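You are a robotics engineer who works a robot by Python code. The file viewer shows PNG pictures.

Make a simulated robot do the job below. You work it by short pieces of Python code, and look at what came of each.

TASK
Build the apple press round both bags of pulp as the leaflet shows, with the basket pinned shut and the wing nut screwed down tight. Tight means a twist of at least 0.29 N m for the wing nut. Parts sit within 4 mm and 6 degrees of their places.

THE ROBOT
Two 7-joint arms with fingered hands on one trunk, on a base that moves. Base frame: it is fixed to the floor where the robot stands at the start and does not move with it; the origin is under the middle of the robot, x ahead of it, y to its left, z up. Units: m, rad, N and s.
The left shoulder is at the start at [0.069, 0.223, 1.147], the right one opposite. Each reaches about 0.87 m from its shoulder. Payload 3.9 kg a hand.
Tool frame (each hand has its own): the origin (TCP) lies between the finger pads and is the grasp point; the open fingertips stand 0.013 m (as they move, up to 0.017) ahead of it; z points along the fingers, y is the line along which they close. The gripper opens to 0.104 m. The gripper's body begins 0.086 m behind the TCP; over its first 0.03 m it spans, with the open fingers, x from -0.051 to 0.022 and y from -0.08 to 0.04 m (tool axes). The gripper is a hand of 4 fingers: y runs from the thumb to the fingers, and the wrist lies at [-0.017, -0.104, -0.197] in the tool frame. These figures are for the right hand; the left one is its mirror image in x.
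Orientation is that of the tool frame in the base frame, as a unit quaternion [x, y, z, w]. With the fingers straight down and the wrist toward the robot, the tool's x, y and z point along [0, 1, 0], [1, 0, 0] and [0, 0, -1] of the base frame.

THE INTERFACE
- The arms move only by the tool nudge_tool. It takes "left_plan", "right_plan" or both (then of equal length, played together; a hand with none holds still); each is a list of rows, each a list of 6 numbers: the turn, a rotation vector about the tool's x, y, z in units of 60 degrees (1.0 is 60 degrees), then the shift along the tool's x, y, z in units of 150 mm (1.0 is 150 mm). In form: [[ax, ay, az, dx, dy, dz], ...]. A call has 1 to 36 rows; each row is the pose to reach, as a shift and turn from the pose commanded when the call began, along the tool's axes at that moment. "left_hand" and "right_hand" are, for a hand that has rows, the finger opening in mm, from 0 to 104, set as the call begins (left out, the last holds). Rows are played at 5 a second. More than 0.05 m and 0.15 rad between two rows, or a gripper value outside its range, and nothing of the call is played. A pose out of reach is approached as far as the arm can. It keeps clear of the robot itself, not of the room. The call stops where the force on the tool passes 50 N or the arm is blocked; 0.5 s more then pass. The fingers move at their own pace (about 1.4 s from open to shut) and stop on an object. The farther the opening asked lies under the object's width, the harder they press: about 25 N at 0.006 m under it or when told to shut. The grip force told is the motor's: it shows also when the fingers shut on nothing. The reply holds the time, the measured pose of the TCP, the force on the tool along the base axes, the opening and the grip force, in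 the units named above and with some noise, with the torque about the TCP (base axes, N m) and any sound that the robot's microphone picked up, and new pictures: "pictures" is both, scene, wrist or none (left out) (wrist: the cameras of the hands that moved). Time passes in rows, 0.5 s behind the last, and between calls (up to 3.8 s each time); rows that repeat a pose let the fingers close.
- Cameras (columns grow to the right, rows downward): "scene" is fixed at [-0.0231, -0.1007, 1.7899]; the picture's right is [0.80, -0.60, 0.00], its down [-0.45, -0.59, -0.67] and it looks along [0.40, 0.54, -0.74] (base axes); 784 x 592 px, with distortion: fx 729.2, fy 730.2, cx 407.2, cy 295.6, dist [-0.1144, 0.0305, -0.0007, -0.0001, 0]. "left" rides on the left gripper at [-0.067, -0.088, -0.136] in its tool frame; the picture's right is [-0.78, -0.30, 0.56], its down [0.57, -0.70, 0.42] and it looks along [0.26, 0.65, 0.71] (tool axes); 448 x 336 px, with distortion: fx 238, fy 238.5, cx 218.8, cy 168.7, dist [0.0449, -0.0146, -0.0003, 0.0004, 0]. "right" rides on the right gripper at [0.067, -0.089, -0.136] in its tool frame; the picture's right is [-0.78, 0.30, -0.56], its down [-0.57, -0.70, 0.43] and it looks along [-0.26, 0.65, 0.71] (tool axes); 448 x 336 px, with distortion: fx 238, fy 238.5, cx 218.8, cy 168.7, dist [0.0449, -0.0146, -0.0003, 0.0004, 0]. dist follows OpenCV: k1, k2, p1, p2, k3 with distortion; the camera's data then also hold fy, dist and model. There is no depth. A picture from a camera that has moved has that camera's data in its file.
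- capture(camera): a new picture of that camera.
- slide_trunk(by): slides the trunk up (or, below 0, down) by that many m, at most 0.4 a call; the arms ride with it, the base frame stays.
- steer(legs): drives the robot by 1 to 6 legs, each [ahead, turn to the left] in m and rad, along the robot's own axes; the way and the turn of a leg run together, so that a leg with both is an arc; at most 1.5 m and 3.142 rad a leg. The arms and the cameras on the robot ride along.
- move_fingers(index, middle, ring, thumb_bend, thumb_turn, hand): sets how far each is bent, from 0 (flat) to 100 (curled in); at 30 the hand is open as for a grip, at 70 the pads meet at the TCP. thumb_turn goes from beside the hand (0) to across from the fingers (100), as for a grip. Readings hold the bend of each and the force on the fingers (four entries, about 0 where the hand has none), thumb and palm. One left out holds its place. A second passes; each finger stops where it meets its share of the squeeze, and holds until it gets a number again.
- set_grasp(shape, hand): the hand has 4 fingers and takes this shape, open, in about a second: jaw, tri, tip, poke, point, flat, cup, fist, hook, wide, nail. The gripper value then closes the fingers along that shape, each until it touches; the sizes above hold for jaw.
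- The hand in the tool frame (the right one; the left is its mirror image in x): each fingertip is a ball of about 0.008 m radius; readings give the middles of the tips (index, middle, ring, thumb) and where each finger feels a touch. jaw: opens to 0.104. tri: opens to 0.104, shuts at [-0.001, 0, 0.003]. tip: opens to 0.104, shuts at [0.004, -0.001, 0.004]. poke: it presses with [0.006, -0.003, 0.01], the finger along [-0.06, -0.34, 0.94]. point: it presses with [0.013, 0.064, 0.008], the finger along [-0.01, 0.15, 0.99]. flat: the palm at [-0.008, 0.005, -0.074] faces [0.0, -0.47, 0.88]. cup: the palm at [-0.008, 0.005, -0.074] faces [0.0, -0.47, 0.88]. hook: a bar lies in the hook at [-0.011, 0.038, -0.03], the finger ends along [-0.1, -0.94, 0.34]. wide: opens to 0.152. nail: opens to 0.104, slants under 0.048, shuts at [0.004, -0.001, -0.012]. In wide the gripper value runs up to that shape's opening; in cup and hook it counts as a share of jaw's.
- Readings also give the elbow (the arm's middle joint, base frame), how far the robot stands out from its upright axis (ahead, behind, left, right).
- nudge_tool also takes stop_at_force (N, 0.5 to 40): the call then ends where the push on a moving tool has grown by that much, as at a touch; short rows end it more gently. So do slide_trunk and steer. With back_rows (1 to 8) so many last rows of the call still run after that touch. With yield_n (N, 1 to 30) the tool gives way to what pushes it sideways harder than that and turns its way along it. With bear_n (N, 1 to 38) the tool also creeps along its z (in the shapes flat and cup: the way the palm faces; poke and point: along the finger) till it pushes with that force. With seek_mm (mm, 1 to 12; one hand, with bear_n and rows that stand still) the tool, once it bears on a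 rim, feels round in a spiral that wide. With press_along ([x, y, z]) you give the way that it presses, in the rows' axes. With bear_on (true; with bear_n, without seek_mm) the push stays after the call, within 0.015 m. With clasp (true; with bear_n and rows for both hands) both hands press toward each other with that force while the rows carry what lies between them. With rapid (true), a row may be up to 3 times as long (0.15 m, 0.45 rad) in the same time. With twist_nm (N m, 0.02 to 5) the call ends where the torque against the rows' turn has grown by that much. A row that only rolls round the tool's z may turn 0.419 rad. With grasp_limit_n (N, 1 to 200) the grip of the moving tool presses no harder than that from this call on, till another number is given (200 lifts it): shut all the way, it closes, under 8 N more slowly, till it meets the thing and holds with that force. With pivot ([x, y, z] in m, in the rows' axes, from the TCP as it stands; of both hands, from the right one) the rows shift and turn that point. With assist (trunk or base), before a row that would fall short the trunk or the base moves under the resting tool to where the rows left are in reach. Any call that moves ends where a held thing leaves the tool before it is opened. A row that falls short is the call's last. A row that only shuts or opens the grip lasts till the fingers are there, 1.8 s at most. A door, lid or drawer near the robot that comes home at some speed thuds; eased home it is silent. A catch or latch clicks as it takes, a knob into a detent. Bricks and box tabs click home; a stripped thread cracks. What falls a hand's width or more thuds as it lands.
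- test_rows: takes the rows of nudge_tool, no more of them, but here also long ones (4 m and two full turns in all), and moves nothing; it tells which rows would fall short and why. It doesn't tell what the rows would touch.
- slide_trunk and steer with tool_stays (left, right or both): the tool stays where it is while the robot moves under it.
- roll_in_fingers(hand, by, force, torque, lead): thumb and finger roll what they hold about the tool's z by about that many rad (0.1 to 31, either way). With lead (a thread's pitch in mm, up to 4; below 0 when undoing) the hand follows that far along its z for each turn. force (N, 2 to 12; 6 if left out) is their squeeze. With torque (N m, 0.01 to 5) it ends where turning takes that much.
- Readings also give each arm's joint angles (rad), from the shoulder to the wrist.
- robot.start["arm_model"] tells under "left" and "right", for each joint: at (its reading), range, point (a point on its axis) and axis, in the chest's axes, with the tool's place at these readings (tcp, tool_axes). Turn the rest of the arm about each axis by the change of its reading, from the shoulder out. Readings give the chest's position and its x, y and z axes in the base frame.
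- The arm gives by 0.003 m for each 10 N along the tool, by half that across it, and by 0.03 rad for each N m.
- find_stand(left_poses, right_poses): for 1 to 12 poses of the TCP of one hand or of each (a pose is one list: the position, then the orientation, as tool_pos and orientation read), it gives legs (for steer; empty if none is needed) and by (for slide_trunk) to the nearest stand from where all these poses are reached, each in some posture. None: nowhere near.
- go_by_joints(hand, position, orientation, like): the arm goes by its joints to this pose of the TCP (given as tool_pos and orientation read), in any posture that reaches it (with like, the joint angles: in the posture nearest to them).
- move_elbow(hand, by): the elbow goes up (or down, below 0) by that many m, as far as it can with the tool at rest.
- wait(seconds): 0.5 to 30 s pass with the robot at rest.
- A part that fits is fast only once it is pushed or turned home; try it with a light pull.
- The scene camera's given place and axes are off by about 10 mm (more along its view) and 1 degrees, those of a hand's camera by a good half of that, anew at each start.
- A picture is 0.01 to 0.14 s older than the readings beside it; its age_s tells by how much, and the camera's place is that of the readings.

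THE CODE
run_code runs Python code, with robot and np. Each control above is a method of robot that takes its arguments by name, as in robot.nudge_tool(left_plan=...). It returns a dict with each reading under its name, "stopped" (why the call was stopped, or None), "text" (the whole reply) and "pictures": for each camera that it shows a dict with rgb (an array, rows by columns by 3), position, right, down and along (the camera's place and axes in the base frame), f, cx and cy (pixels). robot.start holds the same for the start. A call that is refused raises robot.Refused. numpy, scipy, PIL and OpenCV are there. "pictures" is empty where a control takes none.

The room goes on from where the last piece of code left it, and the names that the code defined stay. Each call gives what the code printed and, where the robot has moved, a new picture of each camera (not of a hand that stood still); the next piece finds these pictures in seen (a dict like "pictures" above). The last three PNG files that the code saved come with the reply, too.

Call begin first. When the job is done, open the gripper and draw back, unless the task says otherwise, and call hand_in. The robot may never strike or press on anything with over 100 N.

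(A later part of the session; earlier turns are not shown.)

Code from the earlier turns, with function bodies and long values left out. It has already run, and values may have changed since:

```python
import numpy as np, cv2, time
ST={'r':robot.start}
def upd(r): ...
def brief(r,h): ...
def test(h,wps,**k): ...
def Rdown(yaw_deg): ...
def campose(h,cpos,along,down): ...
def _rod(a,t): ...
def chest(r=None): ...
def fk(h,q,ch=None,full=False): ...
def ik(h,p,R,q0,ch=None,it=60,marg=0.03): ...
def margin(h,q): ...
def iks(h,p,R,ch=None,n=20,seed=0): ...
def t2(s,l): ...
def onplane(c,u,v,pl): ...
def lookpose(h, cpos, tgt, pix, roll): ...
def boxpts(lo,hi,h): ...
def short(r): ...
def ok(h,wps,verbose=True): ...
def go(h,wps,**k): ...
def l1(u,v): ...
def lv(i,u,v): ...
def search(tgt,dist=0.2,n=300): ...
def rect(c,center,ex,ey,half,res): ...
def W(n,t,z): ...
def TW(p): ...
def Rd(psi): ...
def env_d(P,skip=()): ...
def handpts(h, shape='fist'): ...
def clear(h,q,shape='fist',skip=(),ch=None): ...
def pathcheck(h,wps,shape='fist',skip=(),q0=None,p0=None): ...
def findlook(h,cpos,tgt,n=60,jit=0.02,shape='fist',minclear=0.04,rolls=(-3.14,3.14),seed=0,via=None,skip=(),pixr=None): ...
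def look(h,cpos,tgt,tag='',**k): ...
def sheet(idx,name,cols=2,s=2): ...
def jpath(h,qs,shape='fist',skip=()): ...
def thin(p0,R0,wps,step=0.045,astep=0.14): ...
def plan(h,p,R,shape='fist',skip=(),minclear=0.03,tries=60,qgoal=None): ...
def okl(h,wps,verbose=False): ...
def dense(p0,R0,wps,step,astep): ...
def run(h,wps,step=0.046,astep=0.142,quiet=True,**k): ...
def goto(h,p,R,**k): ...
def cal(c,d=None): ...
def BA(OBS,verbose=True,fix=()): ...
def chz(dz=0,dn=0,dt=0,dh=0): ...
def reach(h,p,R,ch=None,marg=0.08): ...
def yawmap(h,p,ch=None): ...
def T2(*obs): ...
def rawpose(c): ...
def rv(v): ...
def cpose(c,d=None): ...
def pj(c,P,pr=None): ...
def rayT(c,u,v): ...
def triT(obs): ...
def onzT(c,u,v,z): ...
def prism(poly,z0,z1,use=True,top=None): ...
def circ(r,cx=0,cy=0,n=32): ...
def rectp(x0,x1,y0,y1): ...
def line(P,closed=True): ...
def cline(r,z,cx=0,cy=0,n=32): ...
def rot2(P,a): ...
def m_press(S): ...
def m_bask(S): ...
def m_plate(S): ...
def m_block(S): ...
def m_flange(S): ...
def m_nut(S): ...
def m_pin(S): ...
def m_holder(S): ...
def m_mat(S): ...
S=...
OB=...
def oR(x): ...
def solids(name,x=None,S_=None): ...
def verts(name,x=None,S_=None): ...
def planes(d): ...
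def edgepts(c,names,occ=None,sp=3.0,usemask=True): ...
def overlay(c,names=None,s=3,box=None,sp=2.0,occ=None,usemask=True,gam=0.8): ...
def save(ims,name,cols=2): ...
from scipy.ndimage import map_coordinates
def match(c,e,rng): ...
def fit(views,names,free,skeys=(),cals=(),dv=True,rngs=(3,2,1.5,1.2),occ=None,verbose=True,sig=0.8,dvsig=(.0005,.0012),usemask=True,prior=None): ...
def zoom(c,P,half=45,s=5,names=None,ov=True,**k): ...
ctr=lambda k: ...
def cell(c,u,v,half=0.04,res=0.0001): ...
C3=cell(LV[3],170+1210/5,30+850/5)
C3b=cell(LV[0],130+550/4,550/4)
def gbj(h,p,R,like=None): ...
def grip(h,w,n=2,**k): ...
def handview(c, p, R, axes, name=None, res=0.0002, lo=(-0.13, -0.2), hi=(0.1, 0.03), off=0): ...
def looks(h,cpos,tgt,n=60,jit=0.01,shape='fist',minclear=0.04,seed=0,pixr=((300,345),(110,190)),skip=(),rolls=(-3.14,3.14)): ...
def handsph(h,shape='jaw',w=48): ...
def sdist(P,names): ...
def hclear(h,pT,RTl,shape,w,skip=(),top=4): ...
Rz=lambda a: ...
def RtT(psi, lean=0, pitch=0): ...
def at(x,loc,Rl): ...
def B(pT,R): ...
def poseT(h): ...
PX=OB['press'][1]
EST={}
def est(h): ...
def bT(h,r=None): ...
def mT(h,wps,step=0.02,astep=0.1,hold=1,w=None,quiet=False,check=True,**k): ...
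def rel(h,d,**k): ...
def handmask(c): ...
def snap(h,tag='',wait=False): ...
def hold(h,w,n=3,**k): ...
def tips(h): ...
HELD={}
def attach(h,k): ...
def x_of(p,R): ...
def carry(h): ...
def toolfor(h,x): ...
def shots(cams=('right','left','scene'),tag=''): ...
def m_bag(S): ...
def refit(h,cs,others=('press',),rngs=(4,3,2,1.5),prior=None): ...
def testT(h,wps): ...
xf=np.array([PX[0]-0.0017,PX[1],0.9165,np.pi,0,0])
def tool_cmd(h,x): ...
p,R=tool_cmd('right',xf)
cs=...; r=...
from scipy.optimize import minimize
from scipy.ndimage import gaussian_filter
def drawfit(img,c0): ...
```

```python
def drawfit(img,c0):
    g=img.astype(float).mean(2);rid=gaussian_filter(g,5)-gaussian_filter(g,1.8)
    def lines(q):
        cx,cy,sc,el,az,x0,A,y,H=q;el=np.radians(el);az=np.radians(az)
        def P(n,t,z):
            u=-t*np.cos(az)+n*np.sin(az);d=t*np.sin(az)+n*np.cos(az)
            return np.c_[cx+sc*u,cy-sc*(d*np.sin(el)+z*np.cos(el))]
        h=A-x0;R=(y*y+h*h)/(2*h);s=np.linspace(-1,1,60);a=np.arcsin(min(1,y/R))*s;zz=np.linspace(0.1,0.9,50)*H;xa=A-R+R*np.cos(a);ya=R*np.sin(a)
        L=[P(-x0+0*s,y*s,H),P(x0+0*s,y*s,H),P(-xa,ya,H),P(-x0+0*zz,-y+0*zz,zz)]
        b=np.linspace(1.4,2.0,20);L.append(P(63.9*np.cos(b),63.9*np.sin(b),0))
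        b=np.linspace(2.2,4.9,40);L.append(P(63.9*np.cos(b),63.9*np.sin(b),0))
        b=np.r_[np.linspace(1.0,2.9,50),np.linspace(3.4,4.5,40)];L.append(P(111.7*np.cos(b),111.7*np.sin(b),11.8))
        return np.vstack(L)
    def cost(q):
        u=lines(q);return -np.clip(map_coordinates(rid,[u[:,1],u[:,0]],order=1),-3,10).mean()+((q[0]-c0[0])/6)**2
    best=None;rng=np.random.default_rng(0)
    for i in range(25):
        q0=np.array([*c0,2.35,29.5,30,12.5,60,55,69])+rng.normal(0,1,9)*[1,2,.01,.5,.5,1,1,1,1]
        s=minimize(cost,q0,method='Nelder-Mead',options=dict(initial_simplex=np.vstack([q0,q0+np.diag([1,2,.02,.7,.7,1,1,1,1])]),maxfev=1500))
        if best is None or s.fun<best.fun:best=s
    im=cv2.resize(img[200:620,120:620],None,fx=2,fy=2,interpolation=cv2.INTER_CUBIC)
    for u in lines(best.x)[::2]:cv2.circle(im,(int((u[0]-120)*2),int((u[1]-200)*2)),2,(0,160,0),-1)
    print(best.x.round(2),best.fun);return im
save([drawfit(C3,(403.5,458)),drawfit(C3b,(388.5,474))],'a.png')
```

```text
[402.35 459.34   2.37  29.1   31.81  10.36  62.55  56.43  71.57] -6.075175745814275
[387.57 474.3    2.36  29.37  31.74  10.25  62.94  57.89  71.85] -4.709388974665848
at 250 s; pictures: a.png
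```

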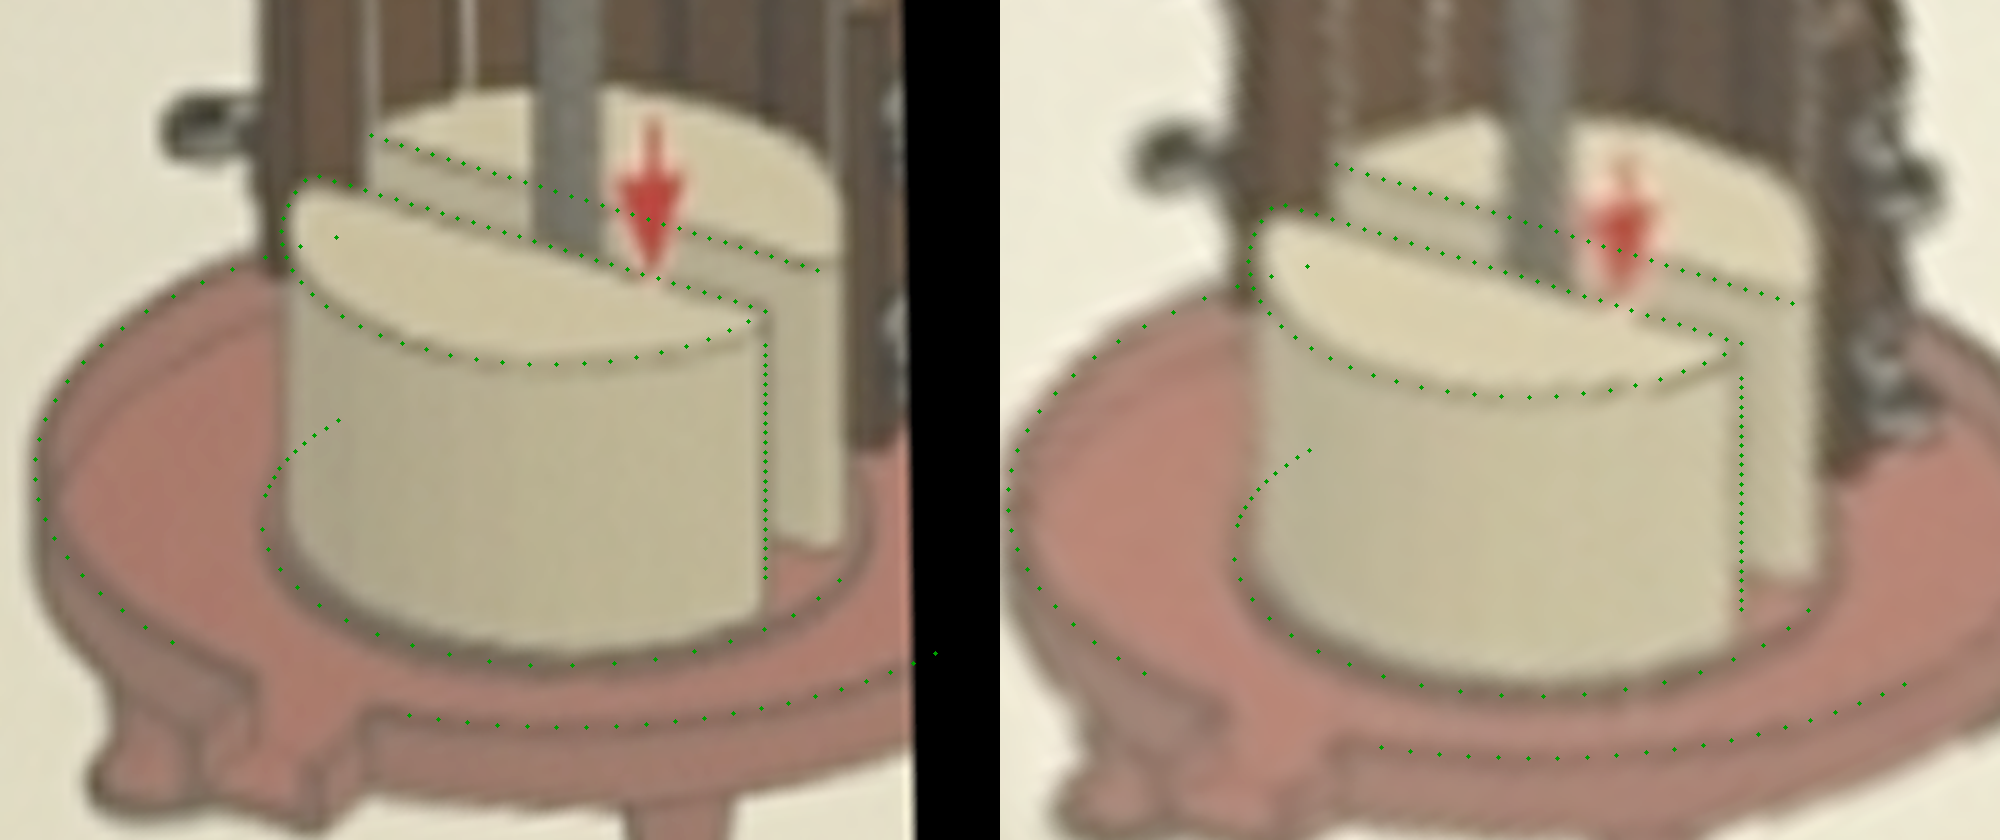

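```python
def gbask(ang,inside_thumb=True,depth=0.014):
    a=np.radians(ang);rr=0.0715;return ([rr*np.cos(a),rr*np.sin(a),S['bH']-depth],RtT(ang if inside_thumb else ang+180))
gA=gbask(10);pg,Rg=at(OB['A'][1],*gA);print(pg,hclear('right',pg,Rg,'tri',30),reach('right',*B(pg,Rg)))
xA=np.array([PX[0],PX[1],0.9105,0,0,0]);p,R=at(xA,*gA);print(p,hclear('right',p,R,'tri',30),reach('right',*B(p,R)))
r=mT('right',[(np.array([0.45,0.3,1.1]),RtT(140,-10))],step=0.03,w=30)
qg=reach('right',*B(pg+[0,0,0.1],Rg));print(qg,ST['r']['right_joint angles'])
wps=plan('right',*B(pg+[0,0,0.1],Rg),shape='jaw');print(None if wps is None else len(wps))
print(pathcheck('right',wps,'jaw'))
```

```text
[0.5958 0.2104 0.9601] [(8.1, 'A', [8.0, 23.0, 4.0]), (61.6, 'k1', [8.0, 31.0, -2.0]), (66.0, 'k2', [1.0, -30.0, -8.0]), (72.1, 'fl', [8.0, 23.0, 4.0])] [ 0.2833  0.8941 -0.7176  1.9336  0.2861 -1.1487  1.0766]
[0.5355 0.5373 1.0004] [(7.3, 'bag1', [0.0, -23.0, 3.0]), (13.1, 'press', [0.0, -35.0, -109.0]), (40.6, 'bag2', [2.0, -35.0, -26.0]), (116.9, 'mat', [8.0, 23.0, 4.0])] [ 0.946   0.1678 -1.1506  1.336   0.2829 -1.4414  1.4395]
right t 252.7 p [0.451  0.2997 1.0998] psi 140.0 z [ 0.111  0.131 -0.985] F [1.3 0.  0.8] T [ 0.01  0.03 -0.01] w 0.0301 g 0.1 ff [0.1, 0.0, 0.1, 0.0, 0.0, 0.0] 
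[ 0.3751  1.0035 -0.5988  2.1235  0.4894 -1.352   1.0528] [1.669, 1.279, -1.997, 1.852, -0.567, 0.873, 1.225]
21
((np.float64(0.061076995495021116), 'parts'), np.float64(9.687611372455867e-05), array([ 1.9966,  1.2558, -2.5352,  2.1498,  0.564 , -0.6518,  1.9876]))
at 253 s; pictures: scene, right
```

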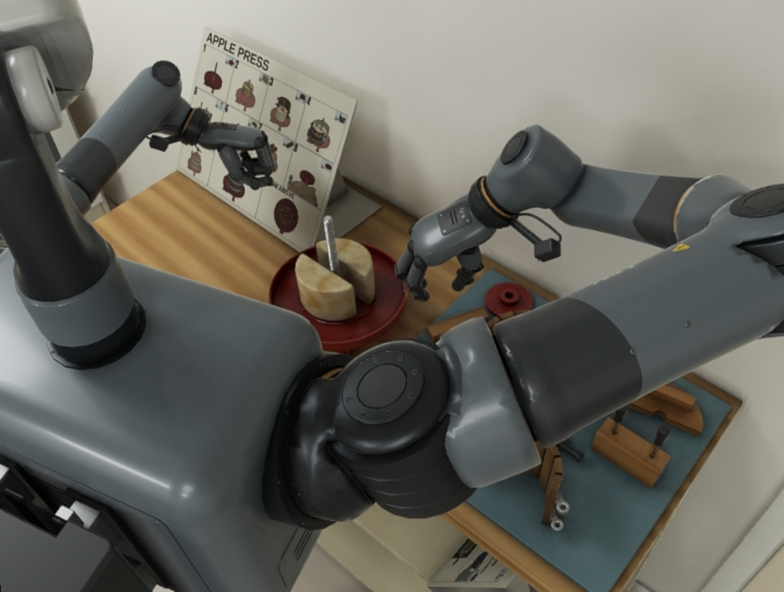

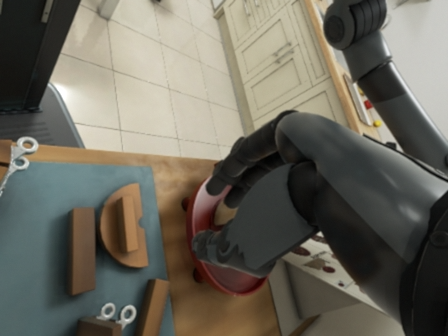

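```python
def gbjT(h,p,R,seed=None,shape='jaw',need=0.04):
    q=reach(h,*B(p,R)) if seed is None else ik(h,*B(p,R),seed,marg=0.1)[0]
    w=jpath(h,[np.array(ST['r'][h+'_joint angles']),q],shape)[1];print(q,w)
    if w[0]<need: raise RuntimeError('joint path too close')
    EST.pop(h,None);return gbj(h,*B(p,R),q)
r=gbjT('right',np.array([0.54,0.21,1.13]),Rg)
r=mT('right',[(pg+[0,0,0.05],Rg)])
c=snap('right','pre',wait=True);x0=OB['A'][1].copy();fit([c],['A','fl','k1','pl2'],{'A':(0,1,3)});print((c['dv']*1e3).round(1),x0)
save([overlay(c,s=3)],'a.png')
```

```text
[ 0.3636  1.0914 -0.4826  2.3841  0.6046 -1.5498  1.1277] (np.float64(0.05765834420863736), 'spindle')
right t 256.1 pos [0.4849 0.3175 1.1304] q [0.55  0.835 0.    0.001] F [0.9, -0.1, 1.2] T [0.0, -0.01, -0.02] w 0.0302 g 0.1  
[0.354, 1.082, -0.487, 2.381, 0.586, -1.546, 1.122] [ 0.3048 -0.1335  1.2232]
right t 258.0 p [0.5932 0.2117 1.0103] psi 11.3 z [-0.    -0.003 -1.   ] F [ 0.2 -0.1  0.1] T [ 0.02 -0.01  0.02] w 0.0302 g 0.1 ff [0.1, 0.0, 0.1, 0.0, 0.1, 0.1] 
n 996 median|e| 0.24
  A [0.5256 0.1965 0.8701] [1.2 0.  0. ] sd [0.14, 0.14, 0.06]
[ 0.5 -0.9 -0.   1.2  0.1  0.4] [0.5257 0.1967 0.8701 0.0192 0.     0.    ]
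at 258 s; pictures: scene, right, a.png
```

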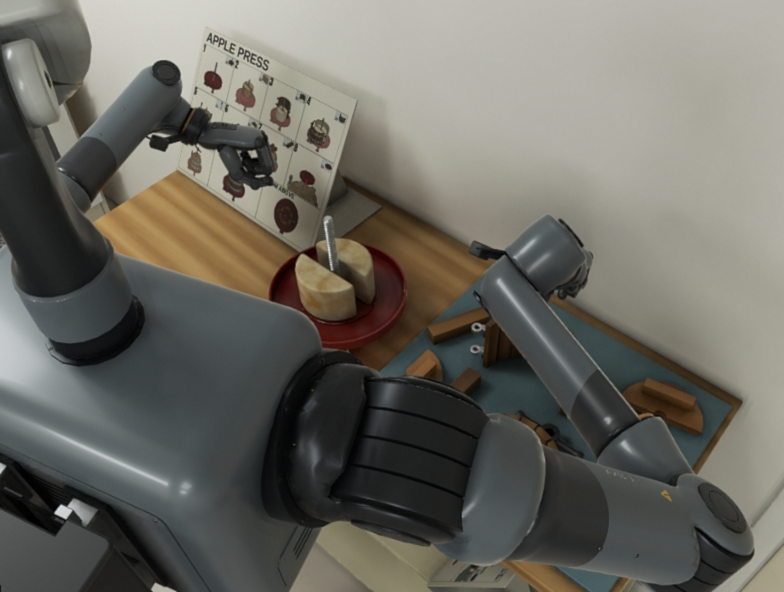

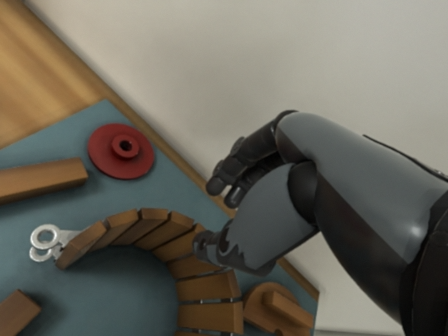

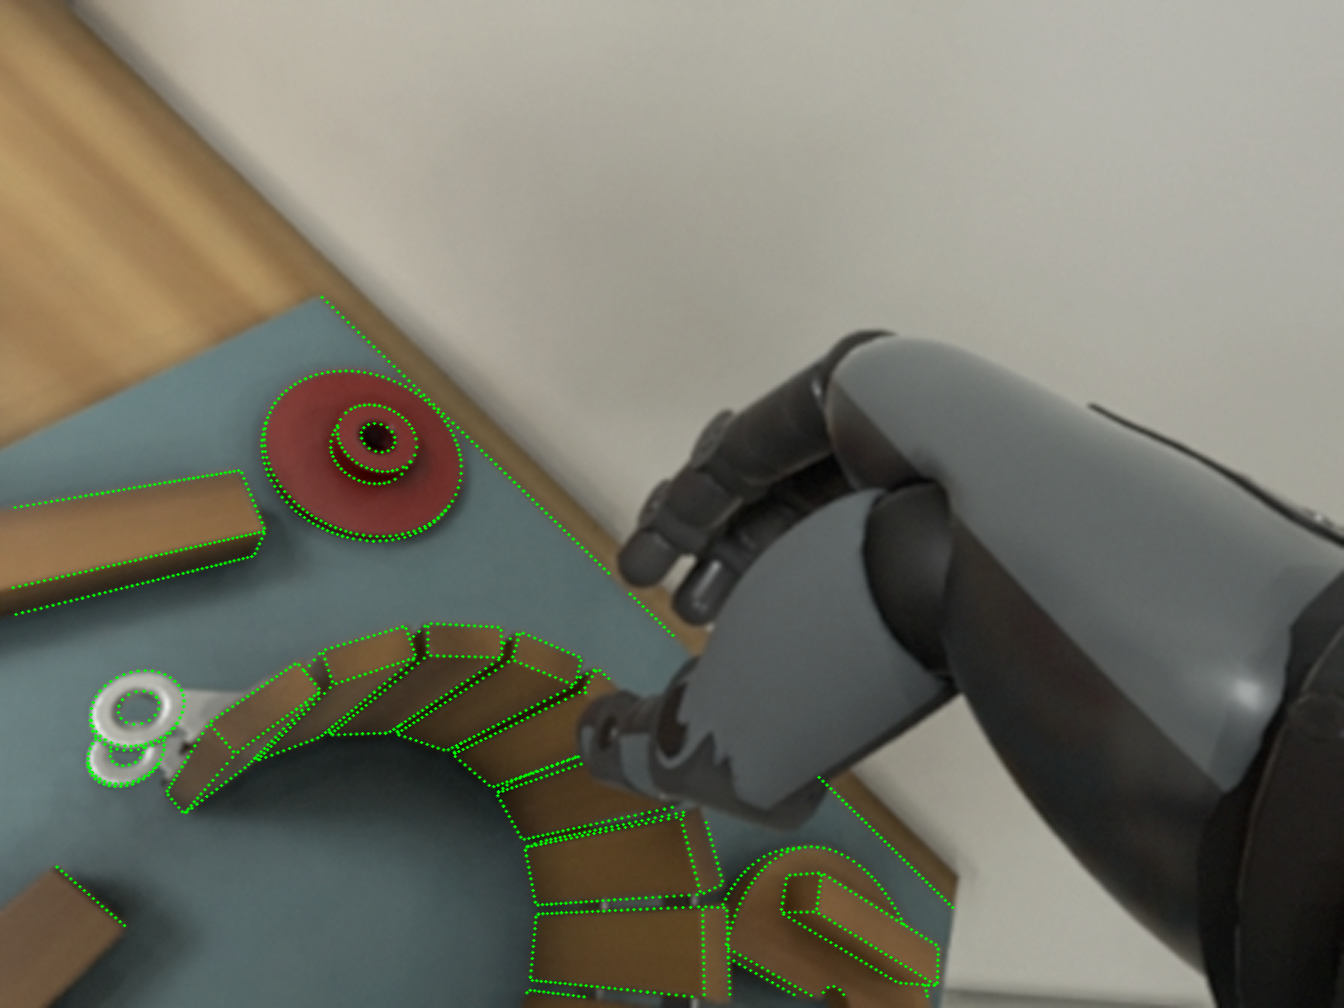

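```python
gA=gbask(10,depth=0.015);pg,Rg=at(OB['A'][1],*gA)
r=mT('right',[(pg+[0,0,0.03],Rg)])
r=mT('right',[(pg,Rg)],step=0.005,stop_at_force=3)
if not r['stopped']:
    r=hold('right',0,n=6,grasp_limit_n=25);tips('right');attach('right','A')
    r=rel('right',[0,0,0.025],step=0.005,hold=3);tips('right');carry('right');print(r.get('right_mean force'))
    c=snap('right','lift',wait=True);refit('right',[c],others=('fl','k1','pl2'),rngs=(6,4,3,2,1.5),prior=[.003,.003,.003,.03,.08,.08])
    save([overlay(c,s=3)],'a.png')
```

```text
right t 259.2 p [0.5971 0.2113 0.9892] psi 11.3 z [-0.    -0.003 -1.   ] F [ 0.7 -0.5 -1. ] T [-0.02  0.   -0.01] w 0.0302 g 0.1 ff [0.0, 0.0, 0.1, 0.0, 0.0, 0.1] 
right t 260.9 p [0.5952 0.2096 0.9586] psi 11.3 z [-0.004  0.004 -1.   ] F [ 0.6 -1.8 -0.2] T [-0.01 -0.01 -0.01] w 0.0302 g 0.1 ff [0.1, 0.1, 0.0, 0.0, 0.0, 0.0] 
right t 263.5 p [0.5953 0.2097 0.9587] psi 11.3 z [-0.004  0.004 -1.   ] F [ 0.4 -0.4  1. ] T [ 0.03 -0.03 -0.02] w 0.004 g 25.3 ff [12.7, 10.4, 0.1, 0.1, 23.0, 0.1] 
tips [[7.0, 9.0, 3.3], [-11.4, 7.9, 3.3], [-29.3, -5.7, -62.7], [-0.2, -12.3, 2.2]] [70.0, 70.0, 100.0, 66.0, 100.0] {'right_touch': [[0.0065, 0.0042, 0.0041], [-0.01, 0.003, 0.0035], None, [0.0004, -0.0058, 0.002]]}
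right t 265.4 p [0.5966 0.2101 0.9833] psi 11.3 z [-0.004  0.004 -1.   ] F [ 0.8  0.1 -2.1] T [ 0.03 -0.06  0.  ] w 0.0038 g 24.7 ff [12.4, 10.3, 0.1, 0.1, 22.8, 0.0] 
tips [[6.5, 7.3, 3.7], [-11.4, 7.9, 3.3], [-30.9, -4.5, -63.0], [-0.2, -12.3, 2.2]] [70.0, 70.0, 100.0, 66.0, 100.0] {'right_touch': [[0.0064, 0.0037, 0.0042], [-0.0094, 0.0034, 0.0033], None, [0.0006, -0.0059, 0.0013]]}
[-0.31, -0.17, -2.61]
n 1051 median|e| 0.26
  A [0.5251 0.1953 0.8917] [ 0.8 -0.1 -0.7] sd [0.19, 0.14, 0.32, 0.06, 0.08, 0.1]
at 266 s; pictures: scene, right, a.png
```

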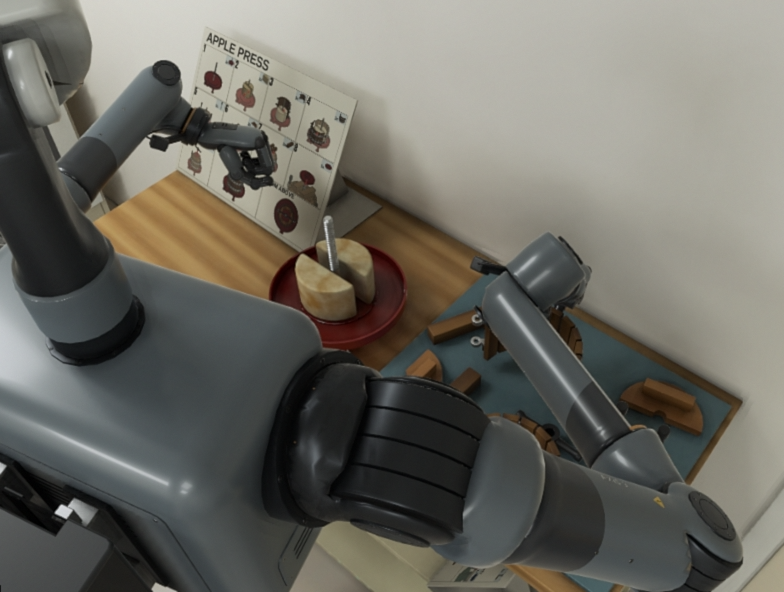

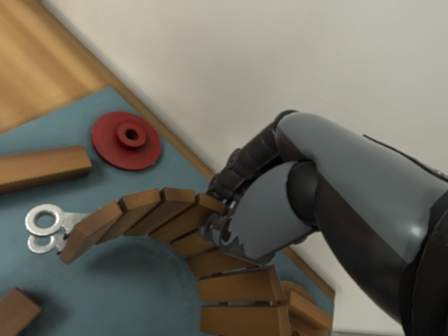

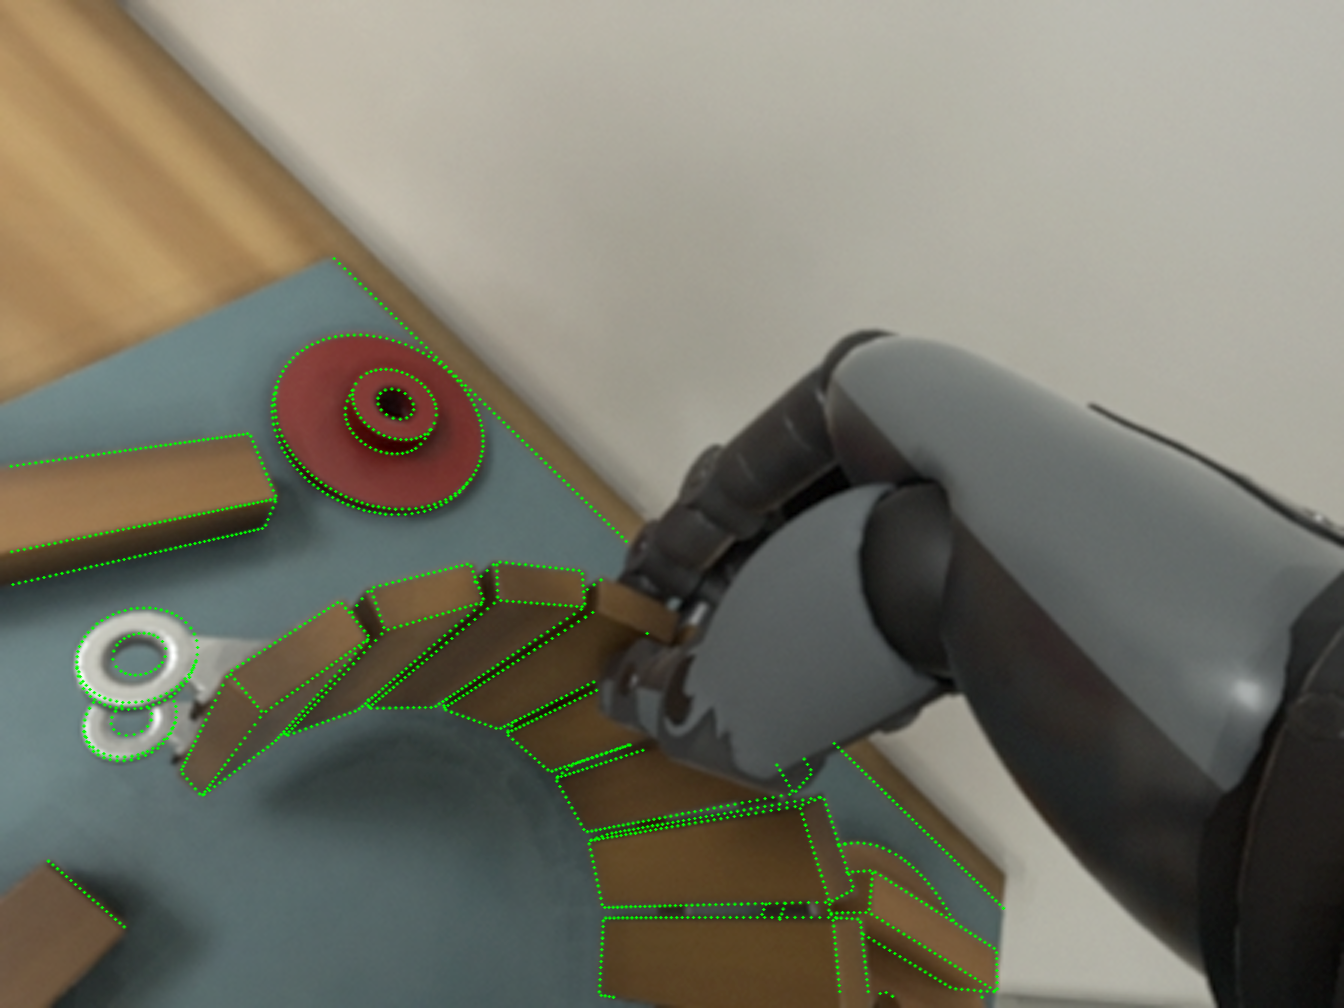

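```python
def via(h,x,d): x=np.array(x,float);x[:3]+=d;return tool_cmd(h,x)
xA=np.array([PX[0],PX[1],0.9105,0,0,0])
r=rel('right',[0,0,0.108],step=0.02)
r=mT('right',[via('right',xA,[0.04,-0.1,0.09]),via('right',xA,[0.035,0,0.09]),via('right',xA,[0.012,0,0.085])],step=0.025)
r=mT('right',[via('right',xA,[0.012,0,0.03])],step=0.006,stop_at_force=3)
carry('right');cs=shots(('right','left'));refit('right',cs,others=('press','bag1','bag2'),rngs=(4,3,2,1.5))
save([overlay(c,['A','bag1','bag2','press'],s=2) for c in cs],'a.png',3)
```

```text
right t 267.7 p [0.5976 0.2102 1.0904] psi 11.3 z [-0.004  0.004 -1.   ] F [ 0.2  0.8 -2.3] T [ 0.03 -0.09 -0.02] w 0.0037 g 24.5 ff [13.2, 9.3, 0.0, 0.0, 22.6, 0.0] 
right t 272.2 p [0.548  0.5375 1.0857] psi 10.2 z [-0.011  0.006 -1.   ] F [ 0.6 -0.4 -2.8] T [ 0.02 -0.06  0.01] w 0.0037 g 24.6 ff [14.0, 8.5, 0.0, 0.0, 22.5, 0.0] 
right t 275.1 p [0.5525 0.5403 1.0336] psi 10.4 z [-0.015  0.004 -1.   ] F [-0.5  1.1 -2.4] T [-0.   -0.05  0.01] w 0.0033 g 24.8 ff [15.1, 7.8, 0.0, 0.0, 23.1, 0.0] 
n 2132 median|e| 0.42
  A [0.4815 0.5265 0.9423] [ 0.4  0.4 -0.9] sd [0.13, 0.12, 0.17, 0.06, 0.07, 0.09]
at 276 s; pictures: scene, right, a.png
```

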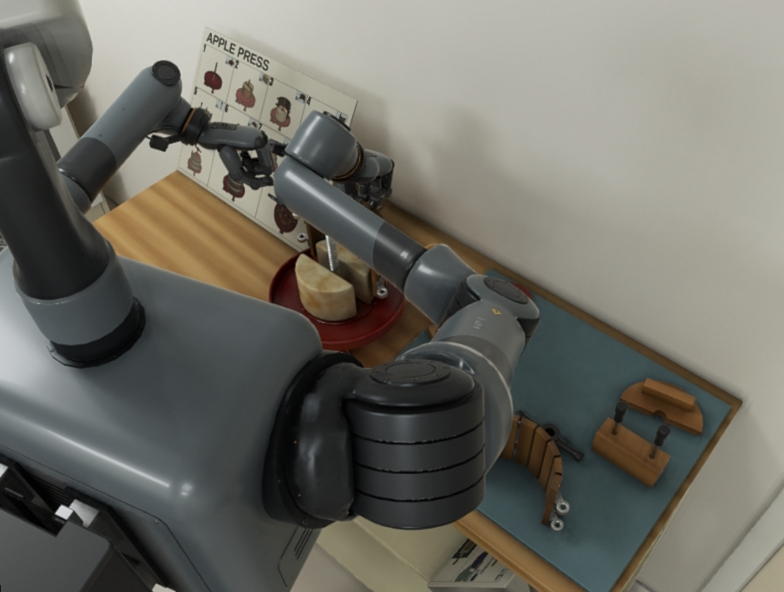

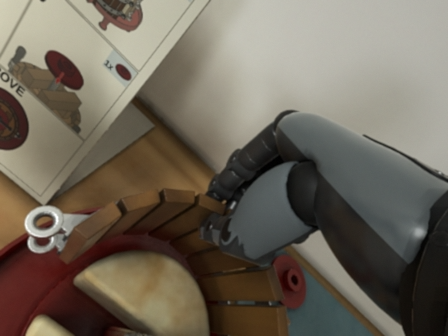

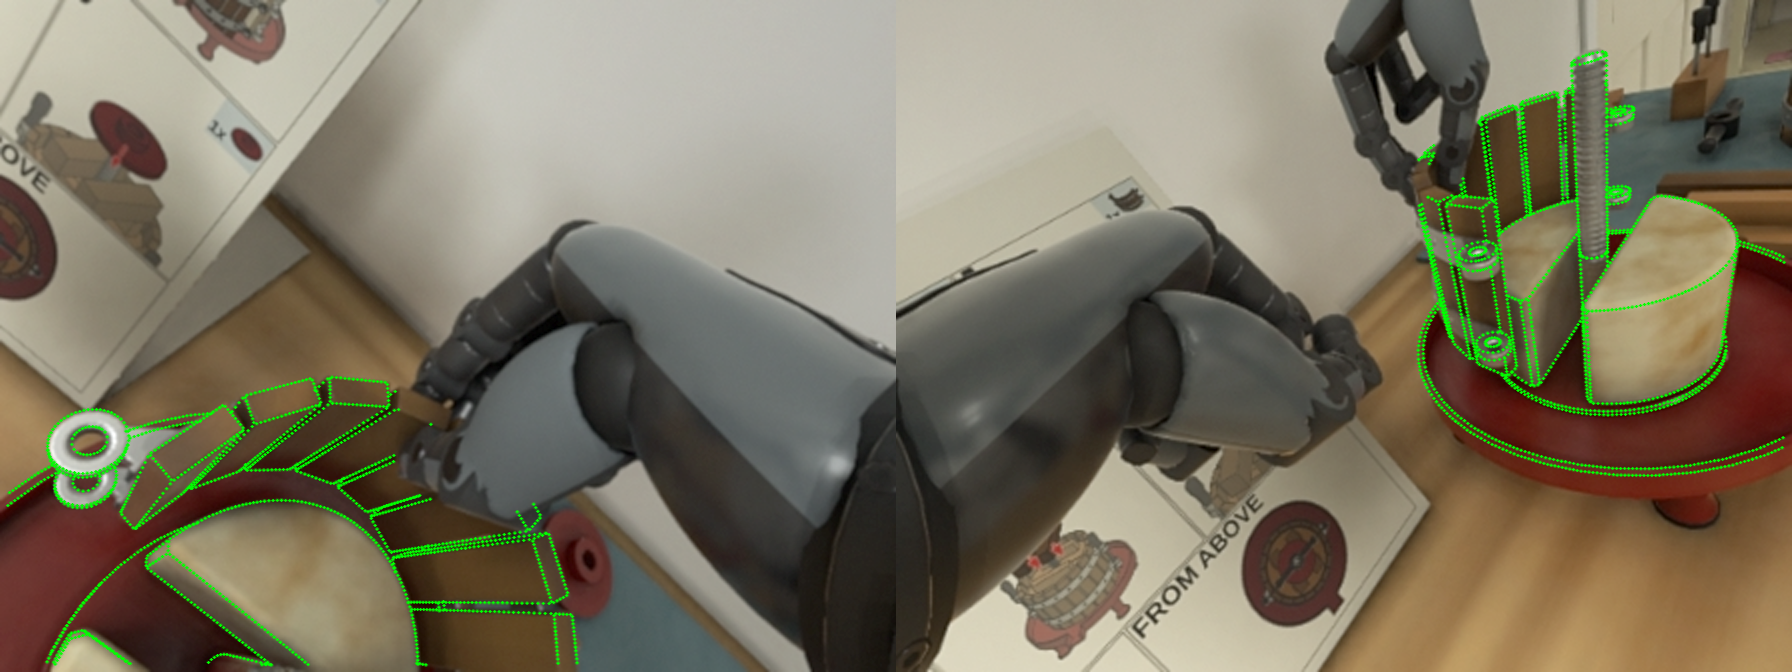

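```python
r=mT('right',[via('right',xA,[0.006,0,0.015]),via('right',xA,[0.003,0,0.007])],step=0.004,stop_at_force=3,hold=2)
carry('right');cs=shots(('right','left'));refit('right',cs,others=('press','bag1','bag2'),rngs=(3,2,1.5,1.2));print([(c['dv']*1e3).round(1) for c in cs])
save([overlay(cs[0],['A','bag1','bag2','press'],s=4,box=(0,150,300,336),sp=3),overlay(cs[1],['A','bag1','bag2','press'],s=4,box=(240,30,448,230),sp=3)],'a.png',3)
```

```text
right t 278.0 p [0.5405 0.5372 1.0063] psi 10.0 z [-0.034  0.003 -0.999] F [-0.5  0.  -2.8] T [ 0.03 -0.05  0.02] w 0.0033 g 25.1 ff [16.2, 6.5, 0.1, 0.0, 22.6, 0.0] 
n 2005 median|e| 0.36
  A [0.4676 0.5267 0.917 ] [-0.8  0.9  0.2] sd [0.16, 0.12, 0.17, 0.06, 0.08, 0.11]
[array([ 0.2, -1. ,  0.1,  1.1,  0.7,  1.5]), array([-0.6,  0.1,  0.1, -1.3, -1. , -0.8])]
at 279 s; pictures: scene, right
```

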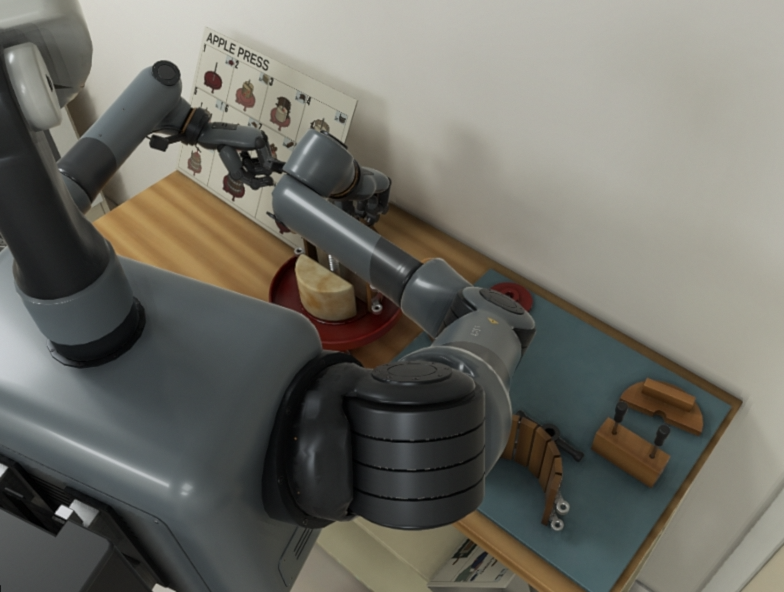

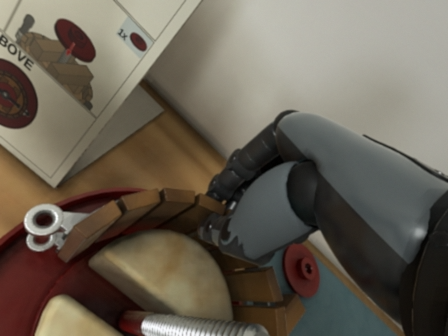

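```python
r=mT('right',[via('right',xA,[0.0005,0,0.005])],step=0.002)
r=mT('right',[via('right',xA,[0.0005,0,-0.005])],step=0.001,stop_at_force=4)
carry('right');cs=shots(('right','left'));refit('right',cs,others=('press','bag1','bag2'),rngs=(3,2,1.5,1.2));print(ST['r'].get('right_mean force'))
save([overlay(cs[0],['A','bag1','bag2','press'],s=3,box=(0,150,300,336),sp=3),overlay(cs[1],['A','bag1','bag2','press'],s=4,box=(240,30,448,230),sp=3)],'a.png',3)
```

```text
right t 279.6 p [0.5387 0.538  1.0069] psi 10.9 z [-0.037 -0.014 -0.999] F [ 0.7 -0.4 -2.4] T [ 0.01 -0.07  0.02] w 0.0033 g 24.8 ff [16.1, 6.5, 0.1, 0.0, 22.6, 0.1] 
right t 281.9 p [0.5369 0.538  1.0006] psi 10.7 z [-0.034 -0.017 -0.999] F [ 0.9  0.8 -0.7] T [ 0.01 -0.03  0.  ] w 0.0038 g 25.1 ff [17.0, 7.4, 0.0, 0.0, 22.8, 0.0] STOP: stopped in row 9 (right hand): the force on the tool changed by as much as was asked; the commanded pose now lies on the row's line, as far along as the tool got
    ["stopped in row 9 (right hand): the force on the tool changed by as much as was asked; the commanded pose now lies on the row's line, as far along as the tool got"]
n 1961 median|e| 0.35
  A [0.464  0.5242 0.9107] [ 0.1 -0.1 -0.2] sd [0.17, 0.11, 0.16, 0.07, 0.08, 0.11]
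[0.91, 0.97, -1.01]
at 282 s; pictures: scene, right, a.png
```

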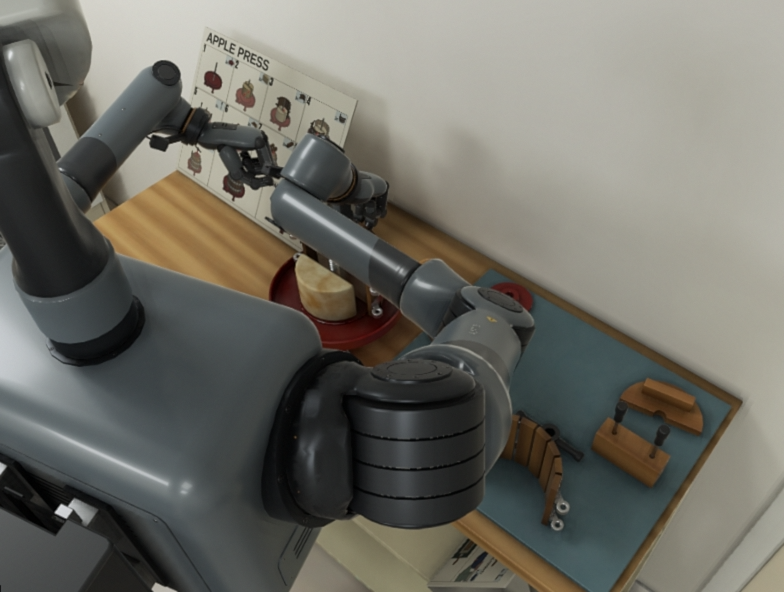

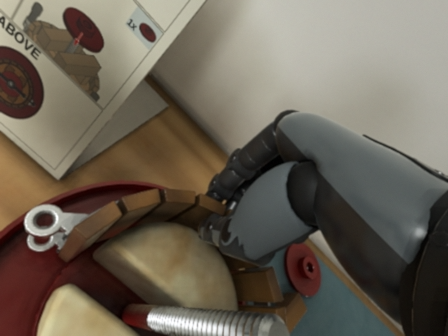

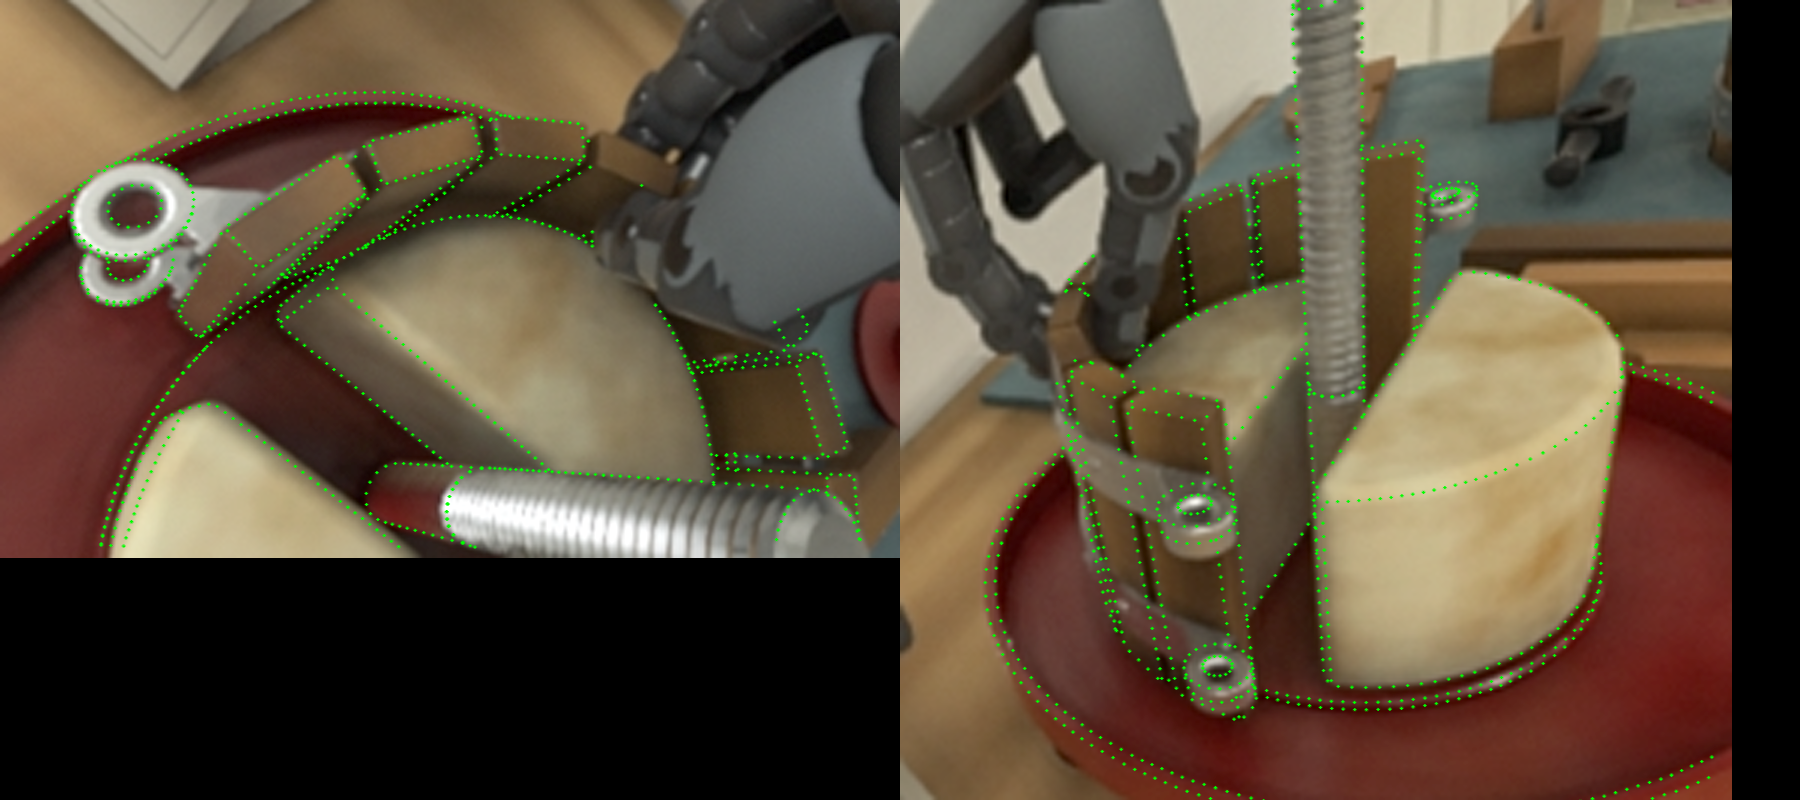

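```python
r=rel('right',[0.0009,0.0006,0],hold=2)
r=hold('right',24,n=4);tips('right')
r=rel('right',[0.002,0,0.035],step=0.006)
r=rel('right',[0.0,-0.05,0.085],step=0.02)
HELD.pop('right');cs=shots(('right','left'));OB['A'][1][4:]=0
S['eT']=0.0065;S['eL']-=0.003;S['eR']-=0.003
fit(cs,['A','bag1','bag2','press'],{'A':(0,1,2,3),'bag1':(0,1,3),'bag2':(0,1,3)},skeys=['eL','eR','eT','eRo','eRi','eY','bRi','bRo','bW'],rngs=(2,1.5,1.2))
save([zoom(c,[.465,.525,.97],100,4,names=['A','bag1','bag2','press']) for c in cs],'a.png',3)
```

```text
right t 283.1 p [0.5371 0.5385 1.0001] psi 10.7 z [-0.034 -0.014 -0.999] F [-0.2 -0.3 -1.8] T [ 0.   -0.04  0.  ] w 0.0038 g 24.9 ff [15.8, 7.3, 0.1, 0.1, 23.1, 0.0] 
right t 285.2 p [0.5372 0.5386 1.0004] psi 10.7 z [-0.028 -0.017 -0.999] F [0.  0.2 0.6] T [ 0.03 -0.01  0.  ] w 0.0248 g 0.0 ff [0.0, 0.0, 0.1, 0.0, 0.1, 0.0] 
tips [[9.0, 19.2, 3.4], [-11.1, 20.5, 3.7], [-29.9, -7.0, -54.4], [0.2, -20.9, 3.0]] [61.0, 61.0, 95.0, 60.0, 100.0] {}
right t 287.5 p [0.539  0.5379 1.0354] psi 10.7 z [-0.03  -0.015 -0.999] F [ 0.4 -0.4 -0.1] T [-0.01  0.02  0.02] w 0.0248 g 0.0 ff [0.0, 0.0, 0.0, 0.0, 0.1, 0.1] 
right t 289.2 p [0.5393 0.4866 1.1206] psi 10.8 z [-0.028 -0.017 -0.999] F [-0.1 -0.1  0.2] T [-0.   -0.02  0.01] w 0.0248 g 0.0 ff [0.1, 0.0, 0.0, 0.1, 0.0, 0.0] 
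n 1906 median|e| 0.29
  A [0.4636 0.5242 0.9111] [1.1 0.  0. ] sd [0.11, 0.14, 0.2, 0.07]
  bag1 [0.4657 0.5251 0.9161] [-0.  0.  0.] sd [0.13, 0.24, 0.17]
  bag2 [0.4632 0.5262 0.9163] [180.7   0.    0. ] sd [0.12, 0.29, 0.15]
{'eL': 30.6, 'eR': 21.5, 'eT': 6.6, 'eRo': 7.5, 'eRi': 3.5, 'eY': 88.9, 'bRi': 66.5, 'bRo': 75.2, 'bW': 10.4}
at 290 s; pictures: scene, right, a.png
```

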